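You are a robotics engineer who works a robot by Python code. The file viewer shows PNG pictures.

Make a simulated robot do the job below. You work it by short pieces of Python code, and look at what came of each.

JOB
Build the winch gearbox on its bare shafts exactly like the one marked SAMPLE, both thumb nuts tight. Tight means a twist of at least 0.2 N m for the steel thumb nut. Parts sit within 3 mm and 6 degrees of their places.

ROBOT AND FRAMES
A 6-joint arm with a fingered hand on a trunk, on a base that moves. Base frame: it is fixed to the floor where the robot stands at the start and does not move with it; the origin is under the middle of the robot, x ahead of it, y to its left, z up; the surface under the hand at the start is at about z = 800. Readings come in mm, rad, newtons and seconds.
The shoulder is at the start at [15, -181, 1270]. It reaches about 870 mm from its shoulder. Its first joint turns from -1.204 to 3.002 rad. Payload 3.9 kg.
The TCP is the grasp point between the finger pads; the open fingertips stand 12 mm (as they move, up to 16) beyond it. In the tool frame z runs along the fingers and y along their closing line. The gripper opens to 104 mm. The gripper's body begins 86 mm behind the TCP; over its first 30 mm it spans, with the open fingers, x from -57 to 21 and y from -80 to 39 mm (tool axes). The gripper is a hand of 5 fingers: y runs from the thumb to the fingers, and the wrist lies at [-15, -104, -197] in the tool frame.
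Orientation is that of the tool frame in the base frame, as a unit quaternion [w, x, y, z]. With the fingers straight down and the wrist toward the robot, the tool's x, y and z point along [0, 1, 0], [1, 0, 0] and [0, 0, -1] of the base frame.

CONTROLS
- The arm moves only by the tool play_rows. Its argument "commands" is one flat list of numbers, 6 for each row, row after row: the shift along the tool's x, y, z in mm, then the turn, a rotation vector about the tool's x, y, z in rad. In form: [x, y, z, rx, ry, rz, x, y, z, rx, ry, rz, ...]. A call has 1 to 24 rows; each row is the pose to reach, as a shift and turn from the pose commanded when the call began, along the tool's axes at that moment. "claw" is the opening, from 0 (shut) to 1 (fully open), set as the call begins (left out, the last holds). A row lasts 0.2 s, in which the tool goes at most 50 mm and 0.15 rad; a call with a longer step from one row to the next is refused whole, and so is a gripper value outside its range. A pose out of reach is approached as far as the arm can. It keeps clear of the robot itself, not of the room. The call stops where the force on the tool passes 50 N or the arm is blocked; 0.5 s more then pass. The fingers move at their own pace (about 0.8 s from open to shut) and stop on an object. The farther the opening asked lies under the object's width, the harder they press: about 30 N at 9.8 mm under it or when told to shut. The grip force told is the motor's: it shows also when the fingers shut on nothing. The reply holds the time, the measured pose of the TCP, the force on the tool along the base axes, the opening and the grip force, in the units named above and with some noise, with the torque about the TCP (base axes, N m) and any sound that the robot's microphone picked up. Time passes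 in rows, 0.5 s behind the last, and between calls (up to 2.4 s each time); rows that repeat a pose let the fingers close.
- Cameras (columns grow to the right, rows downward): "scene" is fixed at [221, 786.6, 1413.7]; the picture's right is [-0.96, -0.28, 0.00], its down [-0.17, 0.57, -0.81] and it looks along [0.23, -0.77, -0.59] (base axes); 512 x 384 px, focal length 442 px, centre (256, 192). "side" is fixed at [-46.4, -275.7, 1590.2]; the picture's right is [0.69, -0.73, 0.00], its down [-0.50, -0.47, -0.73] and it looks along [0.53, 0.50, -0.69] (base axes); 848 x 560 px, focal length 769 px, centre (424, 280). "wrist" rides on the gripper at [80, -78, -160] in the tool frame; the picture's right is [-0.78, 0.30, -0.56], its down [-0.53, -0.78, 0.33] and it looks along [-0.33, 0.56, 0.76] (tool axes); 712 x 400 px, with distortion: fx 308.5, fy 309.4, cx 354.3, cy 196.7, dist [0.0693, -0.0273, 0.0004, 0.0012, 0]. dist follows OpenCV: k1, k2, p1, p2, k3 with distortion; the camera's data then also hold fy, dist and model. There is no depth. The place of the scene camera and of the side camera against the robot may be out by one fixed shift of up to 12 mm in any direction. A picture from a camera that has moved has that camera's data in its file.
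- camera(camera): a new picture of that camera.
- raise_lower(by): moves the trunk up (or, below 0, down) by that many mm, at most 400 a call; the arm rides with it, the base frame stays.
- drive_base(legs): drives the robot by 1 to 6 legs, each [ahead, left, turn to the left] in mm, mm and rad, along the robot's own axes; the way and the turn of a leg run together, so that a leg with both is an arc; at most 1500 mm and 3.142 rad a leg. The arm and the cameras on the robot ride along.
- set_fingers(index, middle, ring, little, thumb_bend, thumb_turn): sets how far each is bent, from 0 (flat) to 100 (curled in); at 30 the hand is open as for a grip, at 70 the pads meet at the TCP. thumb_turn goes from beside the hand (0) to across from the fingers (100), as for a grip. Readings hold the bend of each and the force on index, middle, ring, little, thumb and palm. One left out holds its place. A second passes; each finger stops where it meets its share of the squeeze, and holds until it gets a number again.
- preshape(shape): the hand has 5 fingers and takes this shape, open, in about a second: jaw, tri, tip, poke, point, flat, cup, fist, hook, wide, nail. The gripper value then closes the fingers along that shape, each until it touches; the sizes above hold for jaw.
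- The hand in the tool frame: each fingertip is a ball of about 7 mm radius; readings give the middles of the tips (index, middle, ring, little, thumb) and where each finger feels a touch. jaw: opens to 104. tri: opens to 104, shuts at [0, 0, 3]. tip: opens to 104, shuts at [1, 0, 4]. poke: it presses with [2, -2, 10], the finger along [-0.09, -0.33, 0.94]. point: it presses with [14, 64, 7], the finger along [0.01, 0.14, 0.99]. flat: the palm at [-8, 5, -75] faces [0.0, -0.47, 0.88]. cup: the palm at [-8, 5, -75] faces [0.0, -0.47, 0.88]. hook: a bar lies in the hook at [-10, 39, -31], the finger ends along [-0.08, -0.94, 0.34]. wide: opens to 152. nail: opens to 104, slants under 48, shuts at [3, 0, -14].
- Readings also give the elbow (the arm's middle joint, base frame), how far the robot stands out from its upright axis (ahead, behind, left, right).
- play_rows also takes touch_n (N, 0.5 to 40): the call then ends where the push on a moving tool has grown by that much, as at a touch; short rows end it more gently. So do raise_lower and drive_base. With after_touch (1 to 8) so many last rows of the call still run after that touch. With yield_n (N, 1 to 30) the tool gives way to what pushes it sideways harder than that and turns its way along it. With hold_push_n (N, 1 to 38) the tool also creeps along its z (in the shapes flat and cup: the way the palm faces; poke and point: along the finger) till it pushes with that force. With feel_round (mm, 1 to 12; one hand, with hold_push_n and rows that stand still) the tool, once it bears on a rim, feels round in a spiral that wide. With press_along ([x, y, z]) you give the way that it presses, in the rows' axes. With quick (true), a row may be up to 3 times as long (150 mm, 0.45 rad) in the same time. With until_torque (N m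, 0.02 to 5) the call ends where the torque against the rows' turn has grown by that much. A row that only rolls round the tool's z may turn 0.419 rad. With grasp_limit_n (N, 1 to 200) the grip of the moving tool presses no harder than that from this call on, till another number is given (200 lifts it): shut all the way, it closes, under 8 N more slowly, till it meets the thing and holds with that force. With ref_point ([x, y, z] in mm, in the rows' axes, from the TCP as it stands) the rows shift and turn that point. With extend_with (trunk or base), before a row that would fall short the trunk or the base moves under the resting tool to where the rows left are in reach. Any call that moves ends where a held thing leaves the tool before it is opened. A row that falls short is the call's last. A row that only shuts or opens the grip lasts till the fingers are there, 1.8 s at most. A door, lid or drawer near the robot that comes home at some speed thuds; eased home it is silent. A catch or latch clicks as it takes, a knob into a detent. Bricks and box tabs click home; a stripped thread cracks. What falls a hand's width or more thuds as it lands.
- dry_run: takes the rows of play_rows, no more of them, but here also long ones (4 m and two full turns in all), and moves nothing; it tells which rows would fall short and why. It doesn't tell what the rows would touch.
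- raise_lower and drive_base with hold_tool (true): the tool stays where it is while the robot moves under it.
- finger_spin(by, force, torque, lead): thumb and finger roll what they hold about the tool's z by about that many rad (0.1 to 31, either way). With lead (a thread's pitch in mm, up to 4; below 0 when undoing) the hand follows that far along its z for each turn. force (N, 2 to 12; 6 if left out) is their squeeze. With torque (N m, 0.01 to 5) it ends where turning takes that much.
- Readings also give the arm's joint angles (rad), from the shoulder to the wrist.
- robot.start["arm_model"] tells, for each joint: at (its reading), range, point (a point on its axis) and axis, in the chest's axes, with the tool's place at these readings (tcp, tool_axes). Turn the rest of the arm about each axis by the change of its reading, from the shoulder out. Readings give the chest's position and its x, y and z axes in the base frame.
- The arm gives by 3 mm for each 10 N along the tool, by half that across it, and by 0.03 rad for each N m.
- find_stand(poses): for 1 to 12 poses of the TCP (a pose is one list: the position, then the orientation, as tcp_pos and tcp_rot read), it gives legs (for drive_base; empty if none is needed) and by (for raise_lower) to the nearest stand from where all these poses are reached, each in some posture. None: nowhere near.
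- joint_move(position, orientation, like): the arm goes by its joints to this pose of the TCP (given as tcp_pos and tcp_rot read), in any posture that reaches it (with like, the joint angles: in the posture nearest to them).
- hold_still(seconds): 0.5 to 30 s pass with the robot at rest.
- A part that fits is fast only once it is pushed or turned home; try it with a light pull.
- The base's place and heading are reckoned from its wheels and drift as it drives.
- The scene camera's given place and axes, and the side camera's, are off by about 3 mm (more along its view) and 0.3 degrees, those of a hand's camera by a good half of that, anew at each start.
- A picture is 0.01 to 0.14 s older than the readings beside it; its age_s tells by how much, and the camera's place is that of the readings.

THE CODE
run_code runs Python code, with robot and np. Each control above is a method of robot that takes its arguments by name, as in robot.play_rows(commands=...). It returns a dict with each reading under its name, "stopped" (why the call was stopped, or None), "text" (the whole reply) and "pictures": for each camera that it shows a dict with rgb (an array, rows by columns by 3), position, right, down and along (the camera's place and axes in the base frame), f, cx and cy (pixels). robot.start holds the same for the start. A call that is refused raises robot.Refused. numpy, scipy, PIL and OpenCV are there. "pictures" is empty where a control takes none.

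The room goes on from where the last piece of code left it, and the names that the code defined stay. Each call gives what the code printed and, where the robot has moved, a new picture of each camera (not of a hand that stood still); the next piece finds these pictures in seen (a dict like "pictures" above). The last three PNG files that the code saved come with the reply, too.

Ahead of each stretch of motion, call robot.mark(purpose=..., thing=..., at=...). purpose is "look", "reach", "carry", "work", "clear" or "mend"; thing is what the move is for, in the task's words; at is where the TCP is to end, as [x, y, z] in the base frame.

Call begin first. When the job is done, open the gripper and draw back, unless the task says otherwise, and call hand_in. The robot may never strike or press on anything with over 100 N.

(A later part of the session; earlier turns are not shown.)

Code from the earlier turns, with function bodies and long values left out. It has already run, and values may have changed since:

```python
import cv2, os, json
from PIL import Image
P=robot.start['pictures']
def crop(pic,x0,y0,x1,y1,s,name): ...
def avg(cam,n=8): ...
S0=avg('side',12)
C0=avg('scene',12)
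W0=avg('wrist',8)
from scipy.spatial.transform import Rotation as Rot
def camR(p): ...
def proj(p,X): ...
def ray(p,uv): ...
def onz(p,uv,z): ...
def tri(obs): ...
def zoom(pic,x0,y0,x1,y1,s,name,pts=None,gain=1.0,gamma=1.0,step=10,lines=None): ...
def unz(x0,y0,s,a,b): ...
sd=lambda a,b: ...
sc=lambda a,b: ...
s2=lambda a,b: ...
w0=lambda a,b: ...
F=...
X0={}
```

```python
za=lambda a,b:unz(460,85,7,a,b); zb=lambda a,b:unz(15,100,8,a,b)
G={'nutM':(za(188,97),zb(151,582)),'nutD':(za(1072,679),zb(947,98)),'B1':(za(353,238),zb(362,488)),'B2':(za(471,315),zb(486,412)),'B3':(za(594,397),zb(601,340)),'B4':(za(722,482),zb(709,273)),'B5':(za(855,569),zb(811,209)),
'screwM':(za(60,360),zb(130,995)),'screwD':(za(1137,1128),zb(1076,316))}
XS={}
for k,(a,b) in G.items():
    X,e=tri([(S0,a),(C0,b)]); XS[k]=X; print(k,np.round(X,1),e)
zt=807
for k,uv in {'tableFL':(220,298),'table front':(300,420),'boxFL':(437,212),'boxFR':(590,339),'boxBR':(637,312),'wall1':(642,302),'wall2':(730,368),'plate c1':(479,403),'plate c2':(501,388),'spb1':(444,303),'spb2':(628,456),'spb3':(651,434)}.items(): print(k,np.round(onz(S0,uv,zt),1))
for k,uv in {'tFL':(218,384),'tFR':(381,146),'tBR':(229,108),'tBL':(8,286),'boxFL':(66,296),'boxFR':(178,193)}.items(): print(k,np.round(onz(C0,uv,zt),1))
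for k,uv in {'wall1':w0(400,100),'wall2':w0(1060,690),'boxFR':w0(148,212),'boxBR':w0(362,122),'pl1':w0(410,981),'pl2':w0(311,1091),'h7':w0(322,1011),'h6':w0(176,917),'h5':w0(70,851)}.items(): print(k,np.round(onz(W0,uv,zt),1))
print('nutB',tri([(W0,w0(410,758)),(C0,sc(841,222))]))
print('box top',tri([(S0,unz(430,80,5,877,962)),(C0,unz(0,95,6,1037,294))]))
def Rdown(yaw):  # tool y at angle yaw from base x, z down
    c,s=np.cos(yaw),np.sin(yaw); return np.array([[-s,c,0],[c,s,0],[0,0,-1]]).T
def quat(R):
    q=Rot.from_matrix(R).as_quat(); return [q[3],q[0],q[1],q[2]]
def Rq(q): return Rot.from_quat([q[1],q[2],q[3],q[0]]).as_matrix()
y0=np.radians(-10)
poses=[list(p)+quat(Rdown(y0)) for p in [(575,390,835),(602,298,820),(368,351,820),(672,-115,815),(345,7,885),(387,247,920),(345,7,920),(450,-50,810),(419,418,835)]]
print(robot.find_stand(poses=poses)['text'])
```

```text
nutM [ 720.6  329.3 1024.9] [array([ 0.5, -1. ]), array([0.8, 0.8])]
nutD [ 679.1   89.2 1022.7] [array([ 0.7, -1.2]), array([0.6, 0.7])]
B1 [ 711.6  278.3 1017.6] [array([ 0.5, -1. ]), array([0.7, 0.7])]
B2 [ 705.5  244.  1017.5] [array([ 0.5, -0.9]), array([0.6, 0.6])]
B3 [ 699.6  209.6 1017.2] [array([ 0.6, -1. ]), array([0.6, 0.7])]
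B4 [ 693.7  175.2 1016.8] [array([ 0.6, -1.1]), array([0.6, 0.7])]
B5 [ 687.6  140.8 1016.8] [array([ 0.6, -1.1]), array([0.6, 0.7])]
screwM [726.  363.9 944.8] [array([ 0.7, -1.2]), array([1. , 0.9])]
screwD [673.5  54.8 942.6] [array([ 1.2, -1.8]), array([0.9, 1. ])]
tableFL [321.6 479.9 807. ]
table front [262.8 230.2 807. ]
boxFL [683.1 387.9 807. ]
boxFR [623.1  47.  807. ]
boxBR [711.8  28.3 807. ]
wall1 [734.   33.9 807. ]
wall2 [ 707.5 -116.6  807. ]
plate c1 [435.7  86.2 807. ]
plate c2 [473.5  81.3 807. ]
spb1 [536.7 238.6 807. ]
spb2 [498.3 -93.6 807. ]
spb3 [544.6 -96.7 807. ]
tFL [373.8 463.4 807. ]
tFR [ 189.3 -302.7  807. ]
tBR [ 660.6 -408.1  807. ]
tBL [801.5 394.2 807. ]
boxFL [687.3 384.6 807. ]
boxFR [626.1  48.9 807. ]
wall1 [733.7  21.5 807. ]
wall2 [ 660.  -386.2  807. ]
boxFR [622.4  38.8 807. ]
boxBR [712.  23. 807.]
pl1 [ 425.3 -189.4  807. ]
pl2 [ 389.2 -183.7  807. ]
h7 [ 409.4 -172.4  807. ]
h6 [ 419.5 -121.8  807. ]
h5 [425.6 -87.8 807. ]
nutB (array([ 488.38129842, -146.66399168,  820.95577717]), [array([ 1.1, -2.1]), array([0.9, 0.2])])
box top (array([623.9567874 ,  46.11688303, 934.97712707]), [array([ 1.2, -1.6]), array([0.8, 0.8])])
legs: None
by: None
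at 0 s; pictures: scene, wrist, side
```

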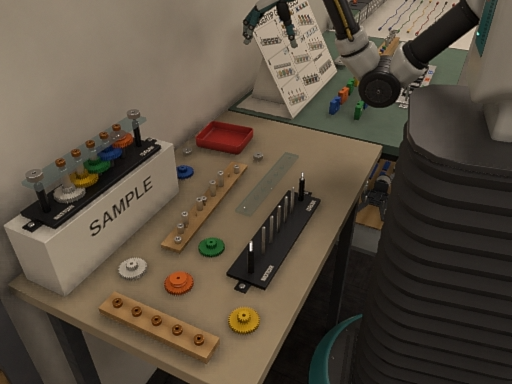

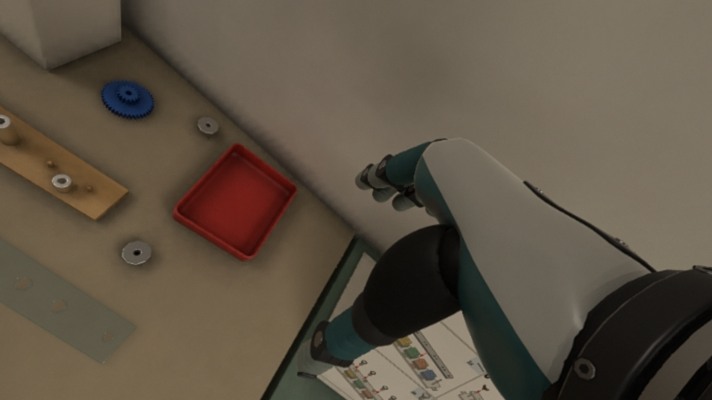

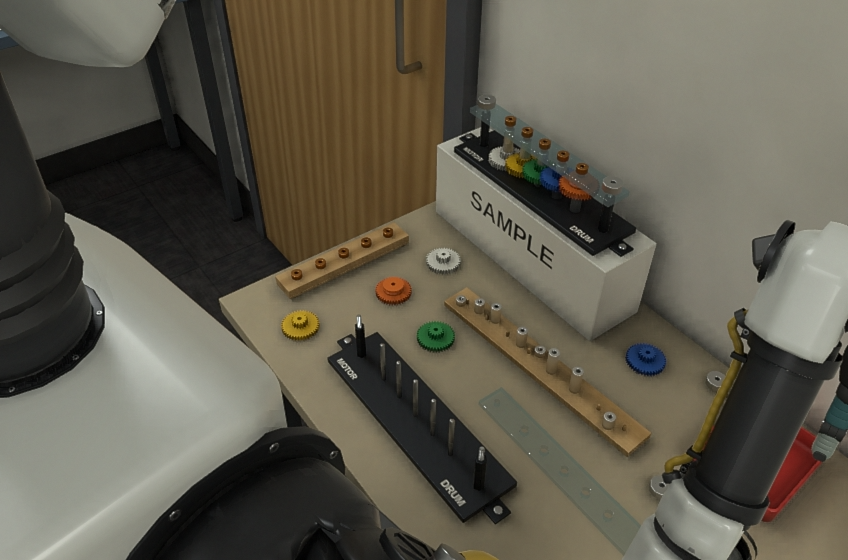

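```python
AM=robot.start['arm_model']
q_at=np.array(AM['at']); rng=np.array(AM['range']); PT=np.array(AM['point']); AX=np.array(AM['axis'])
TCP0=np.array(AM['tcp']); TA0=np.array(AM['tool_axes']).T
u,_,vt=np.linalg.svd(TA0); TA0=u@vt
JI=[0,1,3,4,5,6]
def rodr(a,t):
    a=a/np.linalg.norm(a); K=np.array([[0,-a[2],a[1]],[a[2],0,-a[0]],[-a[1],a[0],0]]); return np.eye(3)+np.sin(t)*K+(1-np.cos(t))*K@K
def fk(q,full=False):
    R=np.eye(3); t=np.zeros(3); pts=[];axs=[]
    for j in JI:
        pts.append(R@PT[j]+t); axs.append(R@AX[j])
        Rj=rodr(AX[j],q[j]-q_at[j]); t=t+R@(PT[j]-Rj@PT[j]); R=R@Rj
    if full: return R@TCP0+t,R@TA0,np.array(pts),np.array(axs)
    return R@TCP0+t,R@TA0
def ik(p,R,chest,CA,q0,it=60):
    pc=CA@(np.array(p)-chest); Rc=CA@R; q=np.array(q0,float)
    for i in range(it):
        P_,R_,pts,axs=fk(q,True)
        e=np.r_[pc-P_,200*Rot.from_matrix(Rc@R_.T).as_rotvec()]
        if np.linalg.norm(e)<0.05: break
        J=np.vstack([np.cross(axs,P_-pts).T,200*axs.T])
        dq=J.T@np.linalg.solve(J@J.T+25*np.eye(6),e); m=np.abs(dq).max()
        if m>0.3: dq*=0.3/m
        q[JI]+=dq; q=np.clip(q,rng[:,0],rng[:,1])
    return q,np.linalg.norm(e),pts@CA+chest
ch0=np.array(robot.start['chest position']); CA0=np.array(robot.start['chest axes'])
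qs=np.array(robot.start['joint angles'])
print(fk(qs)[0]@CA0+ch0)
T={'b5':(575,390,835),'b1':(419,418,835),'white':(602,298,820),'yellow':(368,351,820),'nutA':(672,-115,815),'blue':(645,-28,820),'postD':(345,7,920),'postM':(387,247,920),'sh1':(378,196,820),'sh1hi':(378,196,920),'sh5':(354,58,830),'plate':(430,-50,805),'sp1':(547,214,825),'sp8':(515,-53,830)}
for dy,dz in [(0,0),(150,-50),(250,0),(250,-80),(320,-80)]:
    print('stand',dy,dz)
    for k,p in T.items():
        s=''
        for yaw in (-40,-25,-10,5,20,35,50):
            q,e,pts=ik(p,Rdown(np.radians(yaw)),ch0+[0,dy,dz],CA0,[0.6,0.2,0,1.2,0,-1.4,0])
            mg=np.minimum(q-rng[:,0],rng[:,1]-q)[JI]
            s+=f' {yaw}:'+('  X%3d'%e if e>1 else ' j%d%.2f'%(JI[mg.argmin()],mg.min()))
        print('  %-7s'%k,s)
```

```text
[ 490.30568355 -258.69406399 1067.82795138]
stand 0 0
  b5       -40:  X534 -25:  X510 -10:  X486 5:  X444 20:  X418 35:  X389 50:  X378
  b1       -40:  X618 -25:  X625 -10:  X639 5:  X668 20:  X703 35:  X737 50:  X767
  white    -40:  X407 -25:  X412 -10:  X365 5:  X324 20:  X330 35:  X275 50:  X255
  yellow   -40:  X555 -25:  X555 -10:  X572 5:  X615 20:  X673 35:  X726 50:  X750
  nutA     -40: j10.14 -25: j10.16 -10: j10.18 5: j10.22 20: j10.27 35: j10.32 50:  X 12
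  blue     -40:  X  1 -25: j10.01 -10: j10.03 5: j10.06 20: j10.10 35: j10.15 50: j10.20
  postD    -40:  X449 -25:  X359 -10:  X225 5:  X134 20:  X 85 35:  X 68 50:  X307
  postM    -40:  X535 -25:  X623 -10:  X641 5:  X564 20:  X461 35:  X366 50:  X368
  sh1      -40:  X441 -25:  X450 -10:  X482 5:  X536 20:  X604 35:  X619 50:  X633
  sh1hi    -40:  X598 -25:  X590 -10:  X617 5:  X493 20:  X376 35:  X282 50:  X264
  sh5      -40:  X357 -25:  X383 -10:  X441 5:  X524 20:  X379 35:  X492 50:  X288
  plate    -40:  X168 -25:  X161 -10:  X141 5:  X106 20:  X 61 35:  X 12 50: j10.06
  sp1      -40:  X336 -25:  X343 -10:  X345 5:  X339 20:  X320 35:  X283 50:  X235
  sp8      -40:  X105 -25:  X 95 -10:  X 75 5:  X 43 20: j10.00 35: j10.08 50: j10.15
stand 150 -50
  b5       -40:  X364 -25:  X379 -10:  X384 5:  X379 20:  X355 35:  X313 50:  X260
  b1       -40:  X523 -25:  X533 -10:  X559 5:  X605 20:  X645 35:  X658 50:  X675
  white    -40:  X238 -25:  X244 -10:  X240 5:  X224 20:  X195 35:  X155 50:  X108
  yellow   -40:  X452 -25:  X468 -10:  X391 5:  X320 20:  X253 35:  X194 50:  X154
  nutA     -40: j10.36 -25: j10.39 -10: j10.44 5: j10.49 20: j10.54 35: j10.57 50:  X 15
  blue     -40: j10.19 -25: j10.22 -10: j10.26 5: j10.32 20: j10.37 35: j10.43 50: j10.46
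  postD    -40:  X235 -25:  X169 -10:  X210 5:  X 91 20:  X 11 35:  X 12 50:  X 16
  postM    -40:  X593 -25:  X578 -10:  X556 5:  X398 20:  X242 35:  X132 50:  X 75
  sh1      -40:  X376 -25:  X404 -10:  X462 5:  X511 20:  X 77 35:  X554 50:  X267
  sh1hi    -40:  X539 -25:  X544 -10:  X422 5:  X265 20:  X143 35:  X 78 50:  X145
  sh5      -40:  X321 -25:  X371 -10:  X387 5:  X168 20:  X 94 35:  X 29 50: j10.07
  plate    -40: j10.05 -25: j10.11 -10: j10.20 5: j10.32 20: j10.44 35: j30.47 50: j50.43
  sp1      -40:  X233 -25:  X235 -10:  X226 5:  X203 20:  X166 35:  X120 50:  X 72
  sp8      -40: j10.14 -25: j10.19 -10: j10.26 5: j10.35 20: j10.44 35: j50.47 50: j50.40
stand 250 0
  b5       -40:  X244 -25:  X247 -10:  X242 5:  X228 20:  X201 35:  X161 50:  X116
  b1       -40:  X428 -25:  X443 -10:  X475 5:  X523 20:  X565 35:  X601 50:  X471
  white    -40:  X118 -25:  X115 -10:  X103 5:  X 83 20:  X 51 35:  X 12 50: j10.04
  yellow   -40:  X377 -25:  X395 -10:  X443 5:  X513 20:  X546 35:  X519 50:  X382
  nutA     -40: j30.19 -25: j30.42 -10: j30.44 5:  X  3 20:  X 19 35:  X 43 50:  X 63
  blue     -40: j10.38 -25: j10.42 -10: j10.46 5: j10.52 20: j10.57 35: j10.60 50:  X  9
  postD    -40: j10.08 -25: j30.14 -10: j30.08 5: j30.05 20: j30.05 35: j30.09 50: j30.15
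  postM    -40:  X378 -25:  X420 -10:  X157 5:  X125 20:  X113 35:  X261 50:  X171
  sh1      -40:  X231 -25:  X231 -10:  X208 5:  X162 20:  X108 35:  X 54 50:  X  4
  sh1hi    -40:  X362 -25:  X412 -10:  X183 5:  X122 20:  X209 35:  X124 50:  X 61
  sh5      -40:  X 28 -25: j10.00 -10: j10.11 5: j10.25 20: j30.28 35: j30.30 50: j30.34
  plate    -40: j10.43 -25: j10.51 -10: j30.61 5: j30.60 20: j30.62 35: j30.67 50: j50.68
  sp1      -40:  X 92 -25:  X 83 -10:  X 65 5:  X 35 20: j10.01 35: j10.07 50: j10.14
  sp8      -40: j10.43 -25: j10.50 -10: j10.58 5: j10.66 20: j10.74 35: j50.68 50: j50.57
stand 250 -80
  b5       -40:  X297 -25:  X306 -10:  X304 5:  X287 20:  X253 35:  X207 50:  X156
  b1       -40:  X465 -25:  X482 -10:  X524 5:  X574 20:  X665 35:  X629 50:  X573
  white    -40:  X164 -25:  X162 -10:  X150 5:  X125 20:  X 90 35:  X 46 50:  X  2
  yellow   -40:  X404 -25:  X440 -10:  X320 5:  X231 20:  X152 35:  X 95 50:  X 57
  nutA     -40: j10.53 -25: j10.57 -10: j10.62 5: j10.67 20: j30.56 35:  X 18 50:  X 44
  blue     -40: j10.37 -25: j10.42 -10: j10.47 5: j10.53 20: j10.58 35: j10.62 50: j50.60
  postD    -40: j10.04 -25: j30.04 -10:  X 12 5:  X 35 20:  X 41 35:  X 12 50:  X  8
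  postM    -40:  X558 -25:  X393 -10:  X215 5:  X157 20:  X117 35:  X452 50:  X230
  sh1      -40:  X350 -25:  X389 -10:  X410 5:  X560 20:  X186 35:  X111 50:  X 51
  sh1hi    -40:  X371 -25:  X227 -10:  X192 5:  X135 20:  X524 35:  X167 50:  X111
  sh5      -40:  X 79 -25:  X 43 -10: j10.02 5: j30.12 20: j30.10 35: j30.11 50: j30.15
  plate    -40: j10.43 -25: j30.46 -10: j30.42 5: j30.41 20: j30.43 35: j30.49 50: j30.57
  sp1      -40:  X134 -25:  X127 -10:  X107 5:  X 74 20:  X 31 35: j10.03 50: j10.10
  sp8      -40: j10.43 -25: j50.50 -10: j50.53 5: j50.54 20: j50.55 35: j50.51 50: j50.42
stand 320 -80
  b5       -40:  X227 -25:  X229 -10:  X220 5:  X196 20:  X158 35:  X112 50:  X 65
  b1       -40:  X425 -25:  X448 -10:  X491 5:  X537 20:  X495 35:  X178 50:  X423
  white    -40:  X 90 -25:  X 83 -10:  X 65 5:  X 36 20: j10.00 35: j10.07 50: j10.13
  yellow   -40:  X379 -25:  X417 -10:  X182 5:  X120 20:  X 82 35:  X 66 50:  X291
  nutA     -40: j30.49 -25: j30.58 -10: j30.55 5:  X  2 20:  X 25 35:  X 50 50:  X 82
  blue     -40: j10.51 -25: j10.56 -10: j10.61 5: j10.67 20: j10.71 35: j50.70 50:  X 10
  postD    -40:  X  5 -25:  X 11 -10:  X 26 5:  X 63 20:  X104 35:  X 81 50:  X 41
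  postM    -40:  X492 -25:  X239 -10:  X179 5:  X 98 20:  X183 35:  X102 50:  X 61
  sh1      -40:  X212 -25:  X187 -10:  X134 5:  X 72 20:  X  8 35: j10.13 50: j50.16
  sh1hi    -40:  X266 -25:  X187 -10:  X244 5:  X120 20:  X 44 35:  X 35 50:  X 56
  sh5      -40: j10.21 -25: j30.18 -10: j30.12 5: j30.10 20: j30.11 35: j30.15 50: j30.22
  plate    -40: j50.48 -25: j30.49 -10: j30.47 5: j30.49 20: j30.54 35: j30.61 50: j30.72
  sp1      -40:  X 45 -25:  X 30 -10:  X  3 5: j10.06 20: j10.14 35: j10.22 50: j10.29
  sp8      -40: j50.49 -25: j50.55 -10: j50.61 5: j50.65 20: j50.65 35: j50.59 50: j50.47
at 0 s; pictures: none, as the robot has not moved
```

```python
import time
def Rz(a): c,s=np.cos(a),np.sin(a); return np.array([[c,-s,0],[s,c,0],[0,0,1]])
def stand_chest(x,y,h,dz):
    return Rz(h)@(ch0-np.array([-2.5,1.6,0]))+[x,y,dz], CA0@Rz(h).T
# vectorised IK
def rodrv(a,t):
    a=a/np.linalg.norm(a); K=np.array([[0,-a[2],a[1]],[a[2],0,-a[0]],[-a[1],a[0],0]])
    return np.eye(3)+np.sin(t)[:,None,None]*K+(1-np.cos(t))[:,None,None]*(K@K)
def fkv(Q):
    n=len(Q); R=np.tile(np.eye(3),(n,1,1)); t=np.zeros((n,3)); pts=[];axs=[]
    for j in JI:
        pts.append(R@PT[j]+t); axs.append(R@AX[j])
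        Rj=rodrv(AX[j],Q[:,j]-q_at[j]); t=t+np.einsum('nij,nj->ni',R,PT[j]-Rj@PT[j]); R=R@Rj
    return R@TCP0+t,R@TA0,np.stack(pts,1),np.stack(axs,1)
def ikv(Pc,Rc,q0=[0.5,0.3,0,1.5,0,-1.5,0],it=30):
    Q=np.tile(np.array(q0,float),(len(Pc),1))
    for i in range(it):
        P_,R_,pts,axs=fkv(Q)
        e=np.c_[Pc-P_,200*Rot.from_matrix(Rc@R_.transpose(0,2,1)).as_rotvec()]
        J=np.concatenate([np.cross(axs,P_[:,None]-pts),200*axs],2).transpose(0,2,1)
        dq=np.einsum('nji,nj->ni',J,np.linalg.solve(J@J.transpose(0,2,1)+25*np.eye(6),e[...,None])[...,0])
        m=np.abs(dq).max(1,keepdims=True); dq*=np.minimum(1,0.3/np.maximum(m,1e-9))
        Q[:,JI]+=dq; Q=np.clip(Q,rng[:,0],rng[:,1])
    return Q,np.linalg.norm(e,axis=1)
def margins(st,pl):
    ch,CA=stand_chest(*st)
    Pc=np.array([CA@(np.array(p)-ch) for p,y in pl]); Rc=np.array([CA@Rdown(np.radians(y)) for p,y in pl])
    Q,e=ikv(Pc,Rc); mg=np.minimum(Q-rng[:,0],rng[:,1]-Q)[:,JI]
    return np.where(e>1,-e/200,mg.min(1)),np.array(JI)[mg.argmin(1)],Q
yaws=[-40,-25,-10,5,20,35]
keys=list(T); pl=[(T[k],y) for k in keys for y in yaws]
res=[];t0=time.time()
for x in (-160,-100,-40,20):
  for y in (250,350,450,550,650):
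    for h in (-0.5,-0.17,0.15,0.5):
      for dz in (-60,0,60):
        m,j,Q=margins((x,y,h,dz),pl); m=m.reshape(len(keys),-1)
        best=np.array([m[i,2] if keys[i][:2] in('po','sh','pl') else m[i].max() for i in range(len(keys))])
        res.append((best.min(),(best>0.05).sum(),x,y,h,dz,np.round(best,2)))
res.sort(key=lambda r:(-r[1],-r[0]))
print(keys,time.time()-t0)
for r in res[:14]: print(r[1:])
for uv in [(270,255),(245,215),(180,150),(60,185),(215,225)]: print(uv,onz(S0,uv,0))
```

```text
['b5', 'b1', 'white', 'yellow', 'nutA', 'blue', 'postD', 'postM', 'sh1', 'sh1hi', 'sh5', 'plate', 'sp1', 'sp8'] 9.7023286819458
(np.int64(12), -100, 250, 0.5, 60, array([ 0.37,  0.11,  0.54,  0.15, -0.24,  0.52, -0.14,  0.17,  0.35,
        0.33,  0.52,  0.72,  0.69,  1.07]))
(np.int64(12), -100, 250, 0.5, 0, array([ 0.37,  0.07,  0.55,  0.1 , -0.07,  0.88, -0.71,  0.14,  0.33,
        0.31,  0.33,  0.51,  0.73,  0.92]))
(np.int64(12), -160, 250, 0.5, -60, array([ 0.42,  0.17,  0.59,  0.22, -0.32,  0.34, -0.73,  0.24,  0.45,
        0.17,  0.32,  0.57,  0.76,  1.05]))
(np.int64(12), 20, 550, -0.17, 60, array([ 0.21,  0.08,  0.4 ,  0.34, -0.77, -0.42,  0.69,  0.38,  0.62,
        0.39,  0.82,  0.9 ,  0.58,  0.49]))
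(np.int64(12), -40, 350, 0.5, 60, array([ 0.5 ,  0.2 ,  0.72,  0.3 , -0.16,  0.88, -1.54,  0.25,  0.49,
        0.18,  0.14,  0.22,  0.91,  0.74]))
(np.int64(11), -160, 250, 0.5, 0, array([ 0.26,  0.19,  0.32,  0.24, -0.44, -0.14, -0.5 ,  0.3 ,  0.45,
        0.36,  0.48,  0.84,  0.73,  1.15]))
(np.int64(11), -40, 450, 0.15, 0, array([ 0.33,  0.08,  0.54,  0.29, -0.47, -0.1 , -0.58,  0.24,  0.43,
        0.18,  0.36,  0.89,  0.75,  1.09]))
(np.int64(11), -100, 250, 0.5, -60, array([ 0.37,  0.04,  0.57,  0.06,  0.59,  0.97, -0.67,  0.12,  0.32,
        0.15,  0.15, -0.45,  0.68,  0.72]))
(np.int64(11), -100, 450, 0.15, 0, array([ 0.36,  0.17,  0.53,  0.35, -0.73, -0.38, -0.47,  0.4 ,  0.61,
        0.38,  0.62,  1.17,  0.71,  0.9 ]))
(np.int64(11), -40, 450, 0.15, 60, array([ 0.34,  0.13,  0.53,  0.31, -0.58, -0.23, -0.77,  0.36,  0.61,
        0.32,  0.65,  1.03,  0.72,  1.03]))
(np.int64(11), -100, 450, 0.15, -60, array([ 0.36,  0.14,  0.54,  0.34, -0.64, -0.28, -0.8 ,  0.2 ,  0.46,
        0.24,  0.49,  1.02,  0.69,  0.94]))
(np.int64(11), -40, 550, -0.17, -60, array([ 0.2 ,  0.02,  0.38,  0.28, -0.81, -0.45,  0.65,  0.21,  0.54,
        0.26,  0.68,  0.91,  0.56,  0.53]))
(np.int64(11), -100, 450, 0.15, 60, array([ 0.37,  0.2 ,  0.34,  0.36, -0.83, -0.5 , -0.1 ,  0.45,  0.6 ,
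        0.51,  0.79,  1.07,  0.68,  0.57]))
(np.int64(11), -40, 550, -0.17, 0, array([ 0.21,  0.07,  0.34,  0.3 , -0.89, -0.54,  0.74,  0.39,  0.58,
        0.45,  0.82,  0.82,  0.55, -0.07]))
(270, 255) [ 920.14952447 1302.61163708    0.        ]
(245, 215) [ 987.32015884 1519.74632898    0.        ]
(180, 150) [1054.24960092 1998.8533556     0.        ]
(60, 185) [ 648.10003126 2116.5722426     0.        ]
(215, 225) [ 888.72440146 1548.39265984    0.        ]
at 0 s; pictures: none, as the robot has not moved
```

```python
from scipy.optimize import minimize, differential_evolution
def margins(st,pl):
    ch,CA=stand_chest(*st)
    Pc=np.array([CA@(np.array(p)-ch) for p,y in pl]); Rc=np.array([CA@Rdown(np.radians(y)) for p,y in pl])
    Q,e=ikv(Pc,Rc,it=22); mg=np.minimum(Q-rng[:,0],rng[:,1]-Q)[:,JI]
    return np.where(e>1,-np.minimum(e,100)/200,mg.min(1)),np.array(JI)[mg.argmin(1)],Q
T2={'b5':(575,390,835),'b1':(419,418,835),'b1hi':(419,418,900),'white':(602,298,815),'yellow':(368,351,815),'nutA':(672,-115,808),'blue':(645,-28,815),'postD':(345,7,900),'postDlo':(345,7,875),'postM':(387,247,910),'sh1':(378,196,820),'sh1hi':(378,196,920),'sh5':(354,58,835),'sh5hi':(354,58,925),'plate':(430,-50,803),'nutB':(488,-147,808)}
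keys=list(T2); yaws=[-55,-40,-25,-10,5,20,35,50]; pl=[(T2[k],y) for k in keys for y in yaws]
def score(st,ret=False,excl=()):
    m,j,Q=margins(st,pl); m=m.reshape(len(keys),-1)
    best=np.array([m[i,3] if keys[i][:2] in('sh','pl') else (m[i,2:6].max() if keys[i][:2]=='po' else m[i].max()) for i in range(len(keys)) if keys[i] not in excl])
    if ret: return best,m,j.reshape(len(keys),-1)
    return -best.min()-0.05*np.minimum(best,0.4).mean()
t0=time.time()
r=differential_evolution(score,[(-200,40),(150,600),(-0.4,0.7),(-150,60)],maxiter=25,popsize=10,seed=1,polish=False)
print(r.x,r.fun,time.time()-t0)
b,m,j=score(r.x,True)
for k,mm,jj in zip(keys,m,j): print('%-8s'%k,' '.join('%5.2f/%d'%(a,c) for a,c in zip(mm,jj)))
```

```text
[-101.18093894  159.42908207    0.6864306    54.68255133] -0.19437800736568916 41.091442823410034
b5       -0.30/1 -0.22/3 -0.12/3 -0.02/3  0.35/1  0.38/1  0.42/1  0.47/1
b1        0.08/1  0.07/1  0.06/1  0.07/1  0.08/1  0.11/1  0.16/1  0.22/1
b1hi      0.05/1  0.03/1  0.02/1  0.03/1  0.04/1  0.07/1  0.13/1  0.19/1
white    -0.20/3 -0.11/3 -0.47/3  0.43/3  0.49/1  0.53/1  0.58/1  0.63/3
yellow    0.05/1  0.03/1  0.03/1  0.04/1  0.06/1  0.10/1  0.15/1  0.23/1
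nutA     -0.18/3 -0.08/3  0.18/3  0.32/3 -0.05/3 -0.19/3 -0.34/3 -0.50/3
blue      0.44/3  0.69/3  0.83/3  0.90/3  0.91/3  0.86/3  0.67/3 -0.13/3
postD     0.10/5  0.27/5  0.23/3  0.20/3 -0.14/0 -0.35/0 -0.50/3 -0.50/0
postDlo   0.18/5  0.35/5  0.31/3  0.28/3  0.23/0 -0.12/0 -0.19/0 -0.19/0
postM     0.14/1  0.13/1  0.14/1  0.16/1  0.22/1  0.31/1  0.42/1  0.45/3
sh1       0.24/1  0.24/1  0.26/1  0.30/1  0.36/1  0.45/1  0.55/1  0.59/3
sh1hi     0.15/5  0.20/1  0.22/1  0.26/1  0.35/1  0.36/3  0.32/3  0.32/3
sh5       0.30/5  0.46/5  0.51/3  0.46/3  0.43/3  0.42/3  0.43/3  0.44/0
sh5hi     0.03/5  0.17/5  0.24/3  0.18/3  0.15/3 -0.14/3 -0.27/3 -0.50/3
plate     0.49/5  0.67/5  0.68/0  0.58/0  0.49/0  0.43/0  0.40/0  0.40/0
nutB      0.72/5  0.70/0  0.58/0  0.48/0  0.42/0  0.40/0  0.42/0 -0.50/0
at 0 s; pictures: none, as the robot has not moved
```

```python
def score2(st):
    m,j,Q=margins(st,pl); m=m.reshape(len(keys),-1)
    best=np.array([m[i,3] if keys[i][:2] in('sh','pl','po') else m[i,2:6].max() for i in range(len(keys)) if keys[i] not in ('nutA',)])
    return -best.min()-0.1*np.minimum(best,0.5).mean()
r=differential_evolution(score2,[(-200,40),(150,600),(-0.4,0.7),(-200,60)],maxiter=22,popsize=10,seed=2,polish=False)
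print(r.x,r.fun)
def show(st):
    b,m,j=score(st,True); print(st,yaws)
    for k,mm,jj in zip(keys,m,j): print('%-8s'%k,' '.join('%5.2f/%d'%(a,c) for a,c in zip(mm,jj)))
show(r.x)
show((0,470,-0.05,0))
```

```text
[-112.1492916   154.50460555    0.68178156   40.39473126] -0.11108433643321215
[-112.1492916   154.50460555    0.68178156   40.39473126] [-55, -40, -25, -10, 5, 20, 35, 50]
b5       -0.32/1 -0.24/3 -0.15/3 -0.30/3  0.24/3  0.38/1  0.42/1  0.42/3
b1       -0.05/3  0.07/1  0.07/1  0.07/1  0.09/1  0.12/1  0.16/1  0.22/1
b1hi      0.05/1  0.04/1  0.03/1  0.03/1  0.05/1  0.08/1  0.13/1  0.20/1
white    -0.22/3 -0.15/3 -0.06/3  0.35/3  0.49/1  0.53/1  0.58/1  0.55/3
yellow    0.05/1  0.04/1  0.03/1  0.04/1  0.06/1  0.10/1  0.16/1  0.23/1
nutA     -0.19/3 -0.10/3 -0.02/3 -0.01/3 -0.07/3 -0.19/3 -0.40/3 -0.50/3
blue      0.37/3  0.65/3  0.80/3  0.87/3  0.89/3  0.84/3  0.63/3 -0.14/3
postD     0.05/5  0.22/5  0.21/3  0.18/3 -0.17/3 -0.46/0 -0.50/3 -0.50/3
postDlo   0.13/5  0.30/5  0.29/3  0.26/3 -0.01/0 -0.20/0 -0.35/0 -0.50/0
postM     0.15/1  0.14/1  0.15/1  0.17/1  0.23/1  0.32/1  0.43/1  0.46/3
sh1       0.25/1  0.25/1  0.27/1  0.31/1  0.37/1  0.46/1  0.56/1  0.58/3
sh1hi     0.12/5  0.21/1  0.23/1  0.27/1  0.36/1  0.36/3  0.33/3  0.32/3
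sh5       0.26/5  0.41/5  0.49/3  0.44/3  0.40/3  0.40/3  0.41/3  0.43/3
sh5hi    -0.01/5  0.13/5  0.24/3  0.17/3  0.13/3 -0.18/3 -0.50/3 -0.50/3
plate     0.45/5  0.63/5  0.71/3  0.60/0  0.51/0  0.44/0  0.40/0  0.39/0
nutB      0.68/5  0.73/0  0.60/0  0.48/0  0.41/0  0.39/0  0.41/0 -0.44/0
(0, 470, -0.05, 0) [-55, -40, -25, -10, 5, 20, 35, 50]
b5       -0.29/1 -0.27/1 -0.22/1 -0.11/1  0.02/1  0.08/1  0.14/1  0.20/1
b1       -0.50/1 -0.50/1 -0.50/1 -0.50/1 -0.50/1 -0.50/1 -0.34/1 -0.10/1
b1hi     -0.50/1 -0.50/1 -0.50/1 -0.50/1 -0.50/1 -0.50/1 -0.50/1 -0.27/1
white     0.11/1  0.12/1  0.15/1  0.19/1  0.24/1  0.30/1  0.36/1  0.40/1
yellow   -0.50/1 -0.50/1 -0.50/1 -0.50/1 -0.32/1 -0.05/1  0.10/1  0.20/1
nutA     -0.50/3 -0.47/3 -0.46/3 -0.49/3 -0.50/3 -0.50/3 -0.50/3 -0.50/3
blue     -0.17/3 -0.12/3 -0.11/3 -0.15/3 -0.22/3 -0.32/3 -0.44/3 -0.50/3
postD     0.39/3  0.36/3 -0.26/3 -0.50/3 -0.29/3 -0.38/3 -0.09/0  0.75/3
postDlo   0.45/3  0.42/3 -0.02/0 -0.26/3 -0.50/3 -0.26/3  0.11/4  0.78/3
postM    -0.18/1 -0.08/1  0.04/1  0.17/1  0.23/3  0.22/3  0.25/3  0.31/3
sh1       0.19/1  0.25/1  0.34/1  0.43/3  0.41/3  0.42/3  0.46/3  0.53/3
sh1hi     0.13/1  0.20/1  0.26/3  0.20/3  0.18/3  0.19/3  0.24/3  0.31/3
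sh5       0.53/3  0.48/3  0.46/3  0.46/3  0.49/3  0.53/3  0.61/3  0.71/3
sh5hi     0.26/5  0.26/3 -0.01/3 -0.34/3 -0.39/3 -0.41/3 -0.19/3 -0.01/3
plate     0.81/5  0.94/5  0.98/3  1.00/3  1.07/3  0.98/5  0.80/5  0.59/5
nutB      0.85/3  0.90/3  0.88/3  0.76/3 -0.02/3 -0.23/3 -0.39/3 -0.50/3
at 0 s; pictures: none, as the robot has not moved
```

```python
WR=TA0.T@(PT[5]-TCP0); print('wrist pt in tool',WR, TA0.T@(PT[6]-TCP0))
def ikv(Pc,Rc,q0=None,it=10):
    n=len(Pc); Wt=Pc+Rc@WR
    Q=np.tile(np.array([0.4,0.3,0,1.5,0,-1.5,0],float),(n,1))
    for i in range(7):
        P_,R_,pts,axs=fkv(Q); W=pts[:,4]; e=Wt-W
        J=np.cross(axs[:,:3],W[:,None]-pts[:,:3]).transpose(0,2,1)
        dq=np.einsum('nji,nj->ni',J,np.linalg.solve(J@J.transpose(0,2,1)+400*np.eye(3),e[...,None])[...,0])
        m=np.abs(dq).max(1,keepdims=True); Q[:,[0,1,3]]+=dq*np.minimum(1,0.4/np.maximum(m,1e-9)); Q[:,3]=np.clip(Q[:,3],0.3,2.8)
    for i in range(6):
        P_,R_,pts,axs=fkv(Q); e=Rot.from_matrix(Rc@R_.transpose(0,2,1)).as_rotvec(); J=axs[:,3:].transpose(0,2,1)
        dq=np.einsum('nji,nj->ni',J,np.linalg.solve(J@J.transpose(0,2,1)+0.01*np.eye(3),e[...,None])[...,0])
        m=np.abs(dq).max(1,keepdims=True); Q[:,4:]+=dq*np.minimum(1,0.5/np.maximum(m,1e-9))
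    for i in range(4):
        P_,R_,pts,axs=fkv(Q)
        e=np.c_[Pc-P_,200*Rot.from_matrix(Rc@R_.transpose(0,2,1)).as_rotvec()]
        J=np.concatenate([np.cross(axs,P_[:,None]-pts),200*axs],2).transpose(0,2,1)
        dq=np.einsum('nji,nj->ni',J,np.linalg.solve(J@J.transpose(0,2,1)+25*np.eye(6),e[...,None])[...,0])
        m=np.abs(dq).max(1,keepdims=True); Q[:,JI]+=dq*np.minimum(1,0.3/np.maximum(m,1e-9))
    return Q,np.linalg.norm(e,axis=1)
def margins(st,pl):
    ch,CA=stand_chest(*st)
    Pc=np.array([CA@(np.array(p)-ch) for p,y in pl]); Rc=np.array([CA@Rdown(np.radians(y)) for p,y in pl])
    Q,e=ikv(Pc,Rc); mg=np.minimum(Q-rng[:,0],rng[:,1]-Q); mg[:,3]=np.minimum(mg[:,3],Q[:,3]-0.45); mg=mg[:,JI]
    return np.where(e>2,-0.3-np.minimum(e,100)/200,mg.min(1)),np.array(JI)[mg.argmin(1)],Q
def score3(st,excl):
    m,j,Q=margins(st,pl); m=m.reshape(len(keys),-1)
    best=np.array([m[i,3] if keys[i][:2] in('sh','pl','po') else m[i,2:6].max() for i in range(len(keys)) if keys[i] not in excl])
    return -best.min()-0.1*np.minimum(best,0.5).mean()
for ex in [('nutA',),('nutA','blue')]:
    r=differential_evolution(score3,[(-250,40),(100,600),(-0.4,0.7),(-250,60)],args=(ex,),maxiter=25,popsize=10,seed=2,polish=False)
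    print(ex,r.fun); show(r.x)
```

```text
wrist pt in tool [ -14.96488788 -104.47650201 -197.19067589] [ -15.01375925  -71.39114267 -153.28581729]
('nutA',) -0.11976852592148671
[-106.49709125  177.48568149    0.67059361   57.30725078] [-55, -40, -25, -10, 5, 20, 35, 50]
b5       -0.80/3 -0.48/3 -0.41/3 -0.32/3 -0.02/3  0.13/3  0.18/3  0.12/3
b1       -0.09/3  0.08/1  0.07/1  0.08/1  0.10/1  0.13/1  0.18/1  0.24/1
b1hi      0.06/1  0.04/1  0.03/1  0.04/1  0.06/1  0.09/1  0.15/1  0.21/1
white    -0.55/3 -0.43/3 -0.32/3  0.02/3  0.19/3  0.27/3  0.28/3  0.17/3
yellow    0.06/1  0.05/1  0.05/1  0.06/1  0.08/1  0.12/1  0.18/1  0.26/1
nutA     -0.54/3 -0.45/3 -0.41/3 -0.40/3 -0.41/3 -0.58/3 -0.80/3 -0.80/3
blue     -0.17/3  0.18/3  0.32/3  0.40/3  0.41/3  0.33/3 -0.08/3 -0.52/3
postD     0.12/5  0.29/3  0.24/3  0.18/0 -0.46/3 -0.58/0 -0.65/0 -0.64/0
postDlo   0.20/5  0.37/3  0.32/3  0.31/3 -0.32/0 -0.45/0 -0.45/0 -0.54/0
postM     0.17/1  0.16/1  0.17/1  0.20/1  0.27/1  0.36/1  0.46/3  0.45/3
sh1       0.27/1  0.28/1  0.30/1  0.34/1  0.41/1  0.50/1  0.60/3  0.60/3
sh1hi     0.15/5  0.24/1  0.26/1  0.32/1  0.41/1  0.35/3  0.32/3  0.32/3
sh5       0.31/5  0.47/5  0.51/3  0.47/3  0.45/3  0.45/3  0.45/0  0.41/0
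sh5hi     0.04/5  0.19/5  0.24/3  0.19/3  0.17/3 -0.47/3 -0.56/3 -0.59/0
plate     0.53/5  0.71/5  0.68/0  0.58/0  0.50/0  0.44/0  0.42/0  0.43/0
nutB      0.76/5  0.73/0  0.61/0  0.52/0  0.47/0  0.45/0  0.52/0  0.71/0
('nutA', 'blue') 0.0058196192111781946
[-1.60953287e+02  4.26698004e+02  1.06740409e-01 -1.78776249e+02] [-55, -40, -25, -10, 5, 20, 35, 50]
b5       -0.45/3 -0.34/3  0.02/3  0.16/1  0.20/1  0.25/1  0.17/3 -0.35/3
b1       -0.14/1 -0.15/1 -0.15/1 -0.12/1 -0.07/1  0.00/1  0.08/1  0.16/1
b1hi     -0.15/1 -0.16/1 -0.16/1 -0.13/1 -0.08/1 -0.00/1  0.08/1  0.08/5
white    -0.46/3 -0.36/3 -0.18/3  0.05/3  0.09/3 -0.04/3 -0.38/3 -0.52/3
yellow   -0.12/1 -0.13/1 -0.11/1 -0.06/1  0.02/1  0.12/1  0.17/5  0.11/5
nutA     -0.80/3 -0.80/3 -0.80/3 -0.80/3 -0.80/3 -0.80/3 -0.80/3 -0.80/3
blue     -0.80/3 -0.80/3 -0.80/3 -0.80/3 -0.80/3 -0.80/3 -0.80/3 -0.80/3
postD    -0.03/5  0.11/5  0.36/5  0.49/3 -0.36/3 -0.32/3  0.73/5  0.46/5
postDlo   0.03/5  0.17/5  0.42/5  0.49/3 -0.37/3  0.64/3  0.76/3  0.51/5
postM     0.04/5  0.08/5  0.07/5  0.04/5  0.01/5  0.00/5  0.01/5  0.01/5
sh1       0.17/5  0.21/5  0.23/5  0.24/5  0.25/5  0.29/5  0.31/5  0.28/5
sh1hi    -0.02/5 -0.01/5 -0.01/5 -0.03/5 -0.01/5  0.04/5  0.08/5  0.08/5
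sh5       0.08/5  0.16/5  0.29/5  0.47/5  0.51/3  0.57/3  0.67/3  0.53/5
sh5hi    -0.11/5 -0.06/5  0.05/5  0.25/5  0.47/5  0.55/3  0.50/5  0.34/5
plate     0.45/5  0.53/5  0.61/5  0.67/5  0.69/5  0.63/5  0.51/5 -0.43/3
nutB     -0.00/3  0.14/3  0.12/3 -0.32/3 -0.42/3 -0.58/3 -0.80/3 -0.80/3
at 0 s; pictures: none, as the robot has not moved
```

```python
def quality(st,pl):
    ch,CA=stand_chest(*st)
    Pc=np.array([CA@(np.array(p)-ch) for p,y in pl]); Rc=np.array([CA@Rdown(np.radians(y)) for p,y in pl])
    Q,e=ikv(Pc,Rc); mg=np.minimum(Q-rng[:,0],rng[:,1]-Q)[:,JI]
    P_,R_,pts,axs=fkv(Q)
    J=np.concatenate([np.cross(axs,pts[:,4][:,None]-pts)/300,axs],2)
    sv=np.linalg.svd(J,compute_uv=False)[:,-1]; dt=np.linalg.det(J)
    return e,mg.min(1),np.array(JI)[mg.argmin(1)],sv,dt,Q
xs=np.arange(200,851,15); ys=np.arange(300,-751,-15)
rows=[]
for dz in (60,-40,-140):
    row=[]
    for yaw in (-50,-30,-10,10,30):
        im=None
        pl_=[((x,y,z),yaw) for z in (812,925) for x in xs[::-1] for y in ys]
        e,mg,j,sv,dt,Q=quality((0,0,0,dz),pl_)
        ok=((e<2)&(mg>0.03)).reshape(2,len(xs),len(ys)); good=((e<2)&(mg>0.1)&(sv>0.08)).reshape(ok.shape)
        im=np.zeros(ok.shape[1:]+(3,),np.uint8); im[...,1]=ok[0]*90+good[0]*140; im[...,0]=ok[1]*90+good[1]*140
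        im=cv2.resize(im,None,fx=4,fy=4,interpolation=cv2.INTER_NEAREST)
        for y in range(200,-751,-200): a=int((300-y)/15*4); cv2.line(im,(a,0),(a,im.shape[0]),(0,0,255),1); cv2.putText(im,str(y),(a,im.shape[0]-3),0,0.3,(255,255,255),1)
        for x in range(300,851,100): a=int((xs[-1]-x)/15*4); cv2.line(im,(0,a),(im.shape[1],a),(0,0,255),1); cv2.putText(im,str(x),(0,a),0,0.3,(255,255,255),1)
        cv2.putText(im,f'dz{dz} yaw{yaw}',(150,12),0,0.4,(255,255,255),1)
        row.append(np.pad(im,((2,2),(2,2),(0,0)),constant_values=128))
    rows.append(np.hstack(row))
Image.fromarray(np.vstack(rows)).save('a.png')
```

```text
at 0 s; pictures: a.png
```

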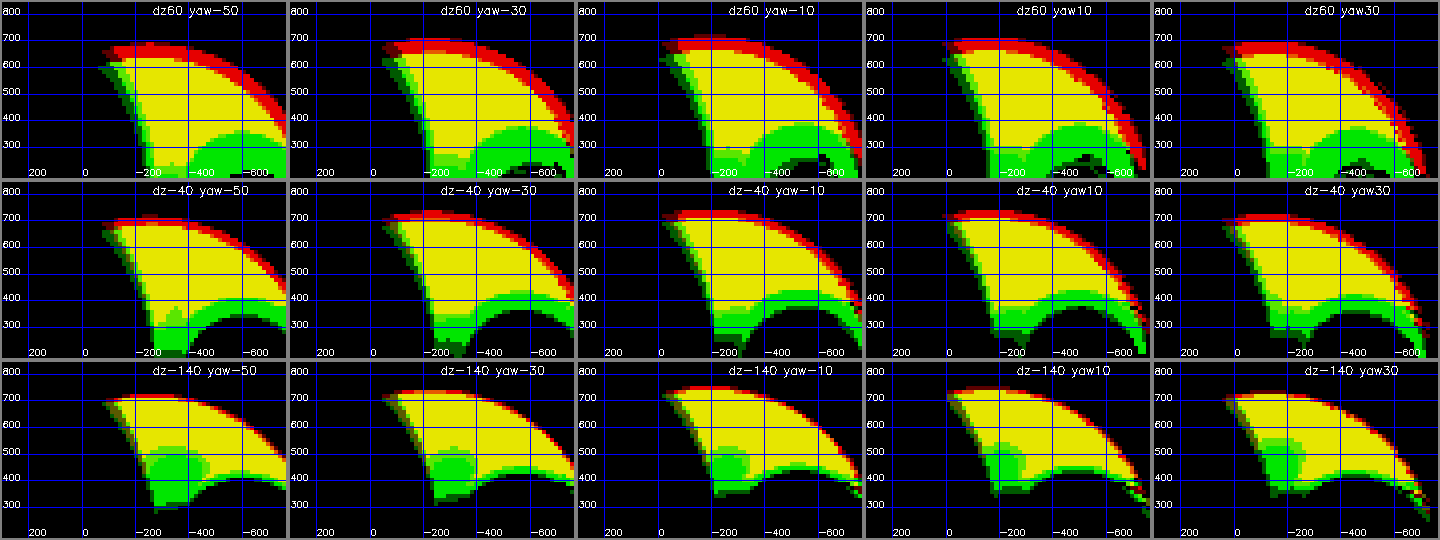

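```python
T3={'b5':(575,390,830),'b1':(419,418,830),'white':(602,298,812),'yellow':(368,351,812),'nutA':(672,-115,808),'blue':(645,-28,812),'postD':(345,7,885),'postM':(387,247,885),'sh1':(378,196,820),'sh5':(354,58,835),'sp1':(547,214,825),'sp8':(515,-53,830),'plate':(430,-50,803),'nutB':(488,-147,808)}
HI={'sh1':915,'sh5':915,'postD':915,'postM':915}
yaws=[-40,-25,-10,5,20,35]
def table(st,ks):
    pl_=[((T3[k][0],T3[k][1],z),y) for k in ks for y in yaws for z in (T3[k][2],HI.get(k,890))]
    e,mg,j,sv,dt,Q=quality(st,pl_)
    s=np.where(e>2,-0.2-np.minimum(e,100)/300,np.minimum(mg,(sv-0.03)*2.5))
    return s.reshape(len(ks),len(yaws),2).min(2)
def sc4(st,ks):
    m=table(st,ks)
    b=np.array([m[i,1:4].max() if ks[i][:2] in('sh','pl') else m[i].max() for i in range(len(ks))])
    return -b.min()-0.15*np.minimum(b,0.4).mean()
def show(st,ks=None):
    ks=ks or list(T3); m=table(st,ks); print(np.round(st,2),yaws)
    for k,mm in zip(ks,m): print('%-8s'%k,' '.join('%5.2f'%a for a in mm))
for ks in (['b5','b1','white','yellow','blue','sh1','sh5','sp1','sp8','plate'],['white','yellow','blue','sh1','sh5','sp1','sp8','plate'],['nutA','nutB','postD','postM']):
    r=differential_evolution(sc4,[(-250,40),(50,600),(-0.4,0.8),(-150,60)],args=(ks,),maxiter=22,popsize=9,seed=2,polish=False)
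    print(ks,r.fun); show(r.x)
```

```text
['b5', 'b1', 'white', 'yellow', 'blue', 'sh1', 'sh5', 'sp1', 'sp8', 'plate'] -0.17574107742409784
[-116.81  215.7     0.58   58.09] [-40, -25, -10, 5, 20, 35]
b5       -0.38 -0.29 -0.24  0.11  0.24  0.23
b1        0.02  0.01  0.02  0.04  0.08  0.14
white    -0.31 -0.24  0.07  0.27  0.32  0.23
yellow   -0.03 -0.03 -0.02  0.01  0.06  0.14
nutA     -0.47 -0.45 -0.45 -0.39 -0.53 -0.53
blue     -0.24  0.08  0.16 -0.02 -0.27 -0.37
postD     0.29  0.20 -0.29 -0.37 -0.42 -0.47
postM     0.16  0.17  0.21  0.29  0.39  0.47
sh1       0.26  0.29  0.35  0.44  0.39  0.37
sh5       0.27  0.31  0.26  0.16 -0.29 -0.33
sp1       0.47  0.50  0.54  0.59  0.65  0.71
sp8       0.64  0.71  0.56  0.41  0.33  0.36
plate     0.50  0.20 -0.28 -0.32 -0.30 -0.30
nutB      0.23 -0.27 -0.30 -0.26 -0.38 -0.02
['white', 'yellow', 'blue', 'sh1', 'sh5', 'sp1', 'sp8', 'plate'] -0.176751763496935
[-124.53  126.93    0.72   41.3 ] [-40, -25, -10, 5, 20, 35]
b5       -0.53 -0.40 -0.32 -0.27 -0.24 -0.24
b1       -0.07  0.07  0.08  0.09  0.12  0.17
white    -0.38 -0.31 -0.24 -0.03  0.16  0.10
yellow    0.02  0.01  0.02  0.04  0.08  0.14
nutA     -0.29 -0.25 -0.22 -0.25 -0.33 -0.46
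blue      0.31  0.45  0.51  0.48  0.38  0.12
postD     0.14  0.21  0.15 -0.30 -0.38 -0.43
postM     0.17  0.17  0.19  0.25  0.33  0.43
sh1       0.23  0.25  0.29  0.36  0.44  0.40
sh5       0.15  0.28  0.24  0.20  0.08 -0.31
sp1       0.48  0.51  0.54  0.59  0.65  0.71
sp8       0.48  0.58  0.35 -0.03 -0.26 -0.29
plate     0.40  0.13 -0.30 -0.37 -0.41 -0.42
nutB     -0.34 -0.40 -0.45 -0.51 -0.53 -0.42
['nutA', 'nutB', 'postD', 'postM'] -0.2594344767394
[-103.54  106.57    0.66   39.46] [-40, -25, -10, 5, 20, 35]
b5       -0.53 -0.49 -0.31 -0.28 -0.26 -0.25
b1       -0.26 -0.02 -0.02 -0.02  0.01  0.05
white    -0.41 -0.31 -0.25 -0.21  0.12  0.09
yellow   -0.08 -0.10 -0.10 -0.09 -0.06 -0.01
nutA     -0.07  0.24  0.30  0.22 -0.22 -0.33
blue      0.45  0.57  0.62  0.62  0.54  0.39
postD     0.18  0.24  0.17  0.13 -0.23 -0.33
postM     0.02  0.02  0.03  0.07  0.13  0.22
sh1       0.07  0.07  0.10  0.15  0.24  0.35
sh5       0.23  0.34  0.27  0.21  0.17  0.16
sp1       0.37  0.39  0.42  0.46  0.52  0.58
sp8       0.41  0.57  0.67  0.49  0.31  0.21
plate     0.30  0.44  0.34 -0.24 -0.31 -0.34
nutB      0.24 -0.30 -0.37 -0.40 -0.41 -0.34
at 0 s; pictures: none, as the robot has not moved
```

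```python
def rect(p,c,z,half=35,s=10,gain=1.0,gamma=1.0,yaw=0.0,hy=None):
    # top view of plane z around c: picture up = +x(base, turned by yaw), left = +y
    hy=hy or half
    a=(np.arange(int(2*half*s))+0.5)/s-half; b=(np.arange(int(2*hy*s))+0.5)/s-hy
    A,B=np.meshgrid(-a,-b,indexing='ij'); cs,sn=np.cos(yaw),np.sin(yaw)
    X=np.stack([c[0]+A*cs-B*sn,c[1]+A*sn+B*cs,np.full_like(A,z)],-1).reshape(-1,3)
    uv=proj(p,X).reshape(A.shape+(2,)).astype(np.float32)
    im=cv2.remap(p.get('f32',p['rgb']).astype(np.float32),uv[...,0],uv[...,1],cv2.INTER_CUBIC)
    return np.clip(255*(np.clip(im*gain,0,255)/255)**gamma,0,255).astype(np.uint8).copy()
def rings(im,s,rs,col=(255,0,255)):
    h,w=im.shape[:2]
    for r in rs:
        for t in np.arange(0,360,15): 
            cv2.circle(im,(int(round(w/2-0.5+r*s*np.cos(np.radians(t)))),int(round(h/2-0.5+r*s*np.sin(np.radians(t))))),1,col,-1)
    cv2.drawMarker(im,(w//2,h//2),col,cv2.MARKER_CROSS,9,1)
    return im
c=onz(W0,w0(386,278),818)
ims=[rings(rect(W0,c,818,35,7,gamma=.6),7,[3,10,11]),rings(rect(W0,c,810,35,7,gamma=.6),7,[27,28])]
c=onz(W0,w0(185,542),829); ims.append(rings(rect(W0,c,829,35,7,gamma=.8),7,[3,7]))
c=onz(W0,w0(410,758),815); i2=[rings(rect(W0,c,815,35,7,gamma=.8),7,[3,13])]
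c=onz(S0,sd(533,296),826); i2+=[rings(rect(S0,c,826,35,7,gamma=.8),7,[3,16]),rings(rect(S0,c,816,35,7,gamma=.8),7,[27,28])]
Image.fromarray(np.vstack([np.hstack(ims),np.hstack(i2)])).save('a.png')
zoom(S0,270,265,470,360,7,'b.png',gamma=0.8)
```

```text
at 0 s; pictures: a.png, b.png
```

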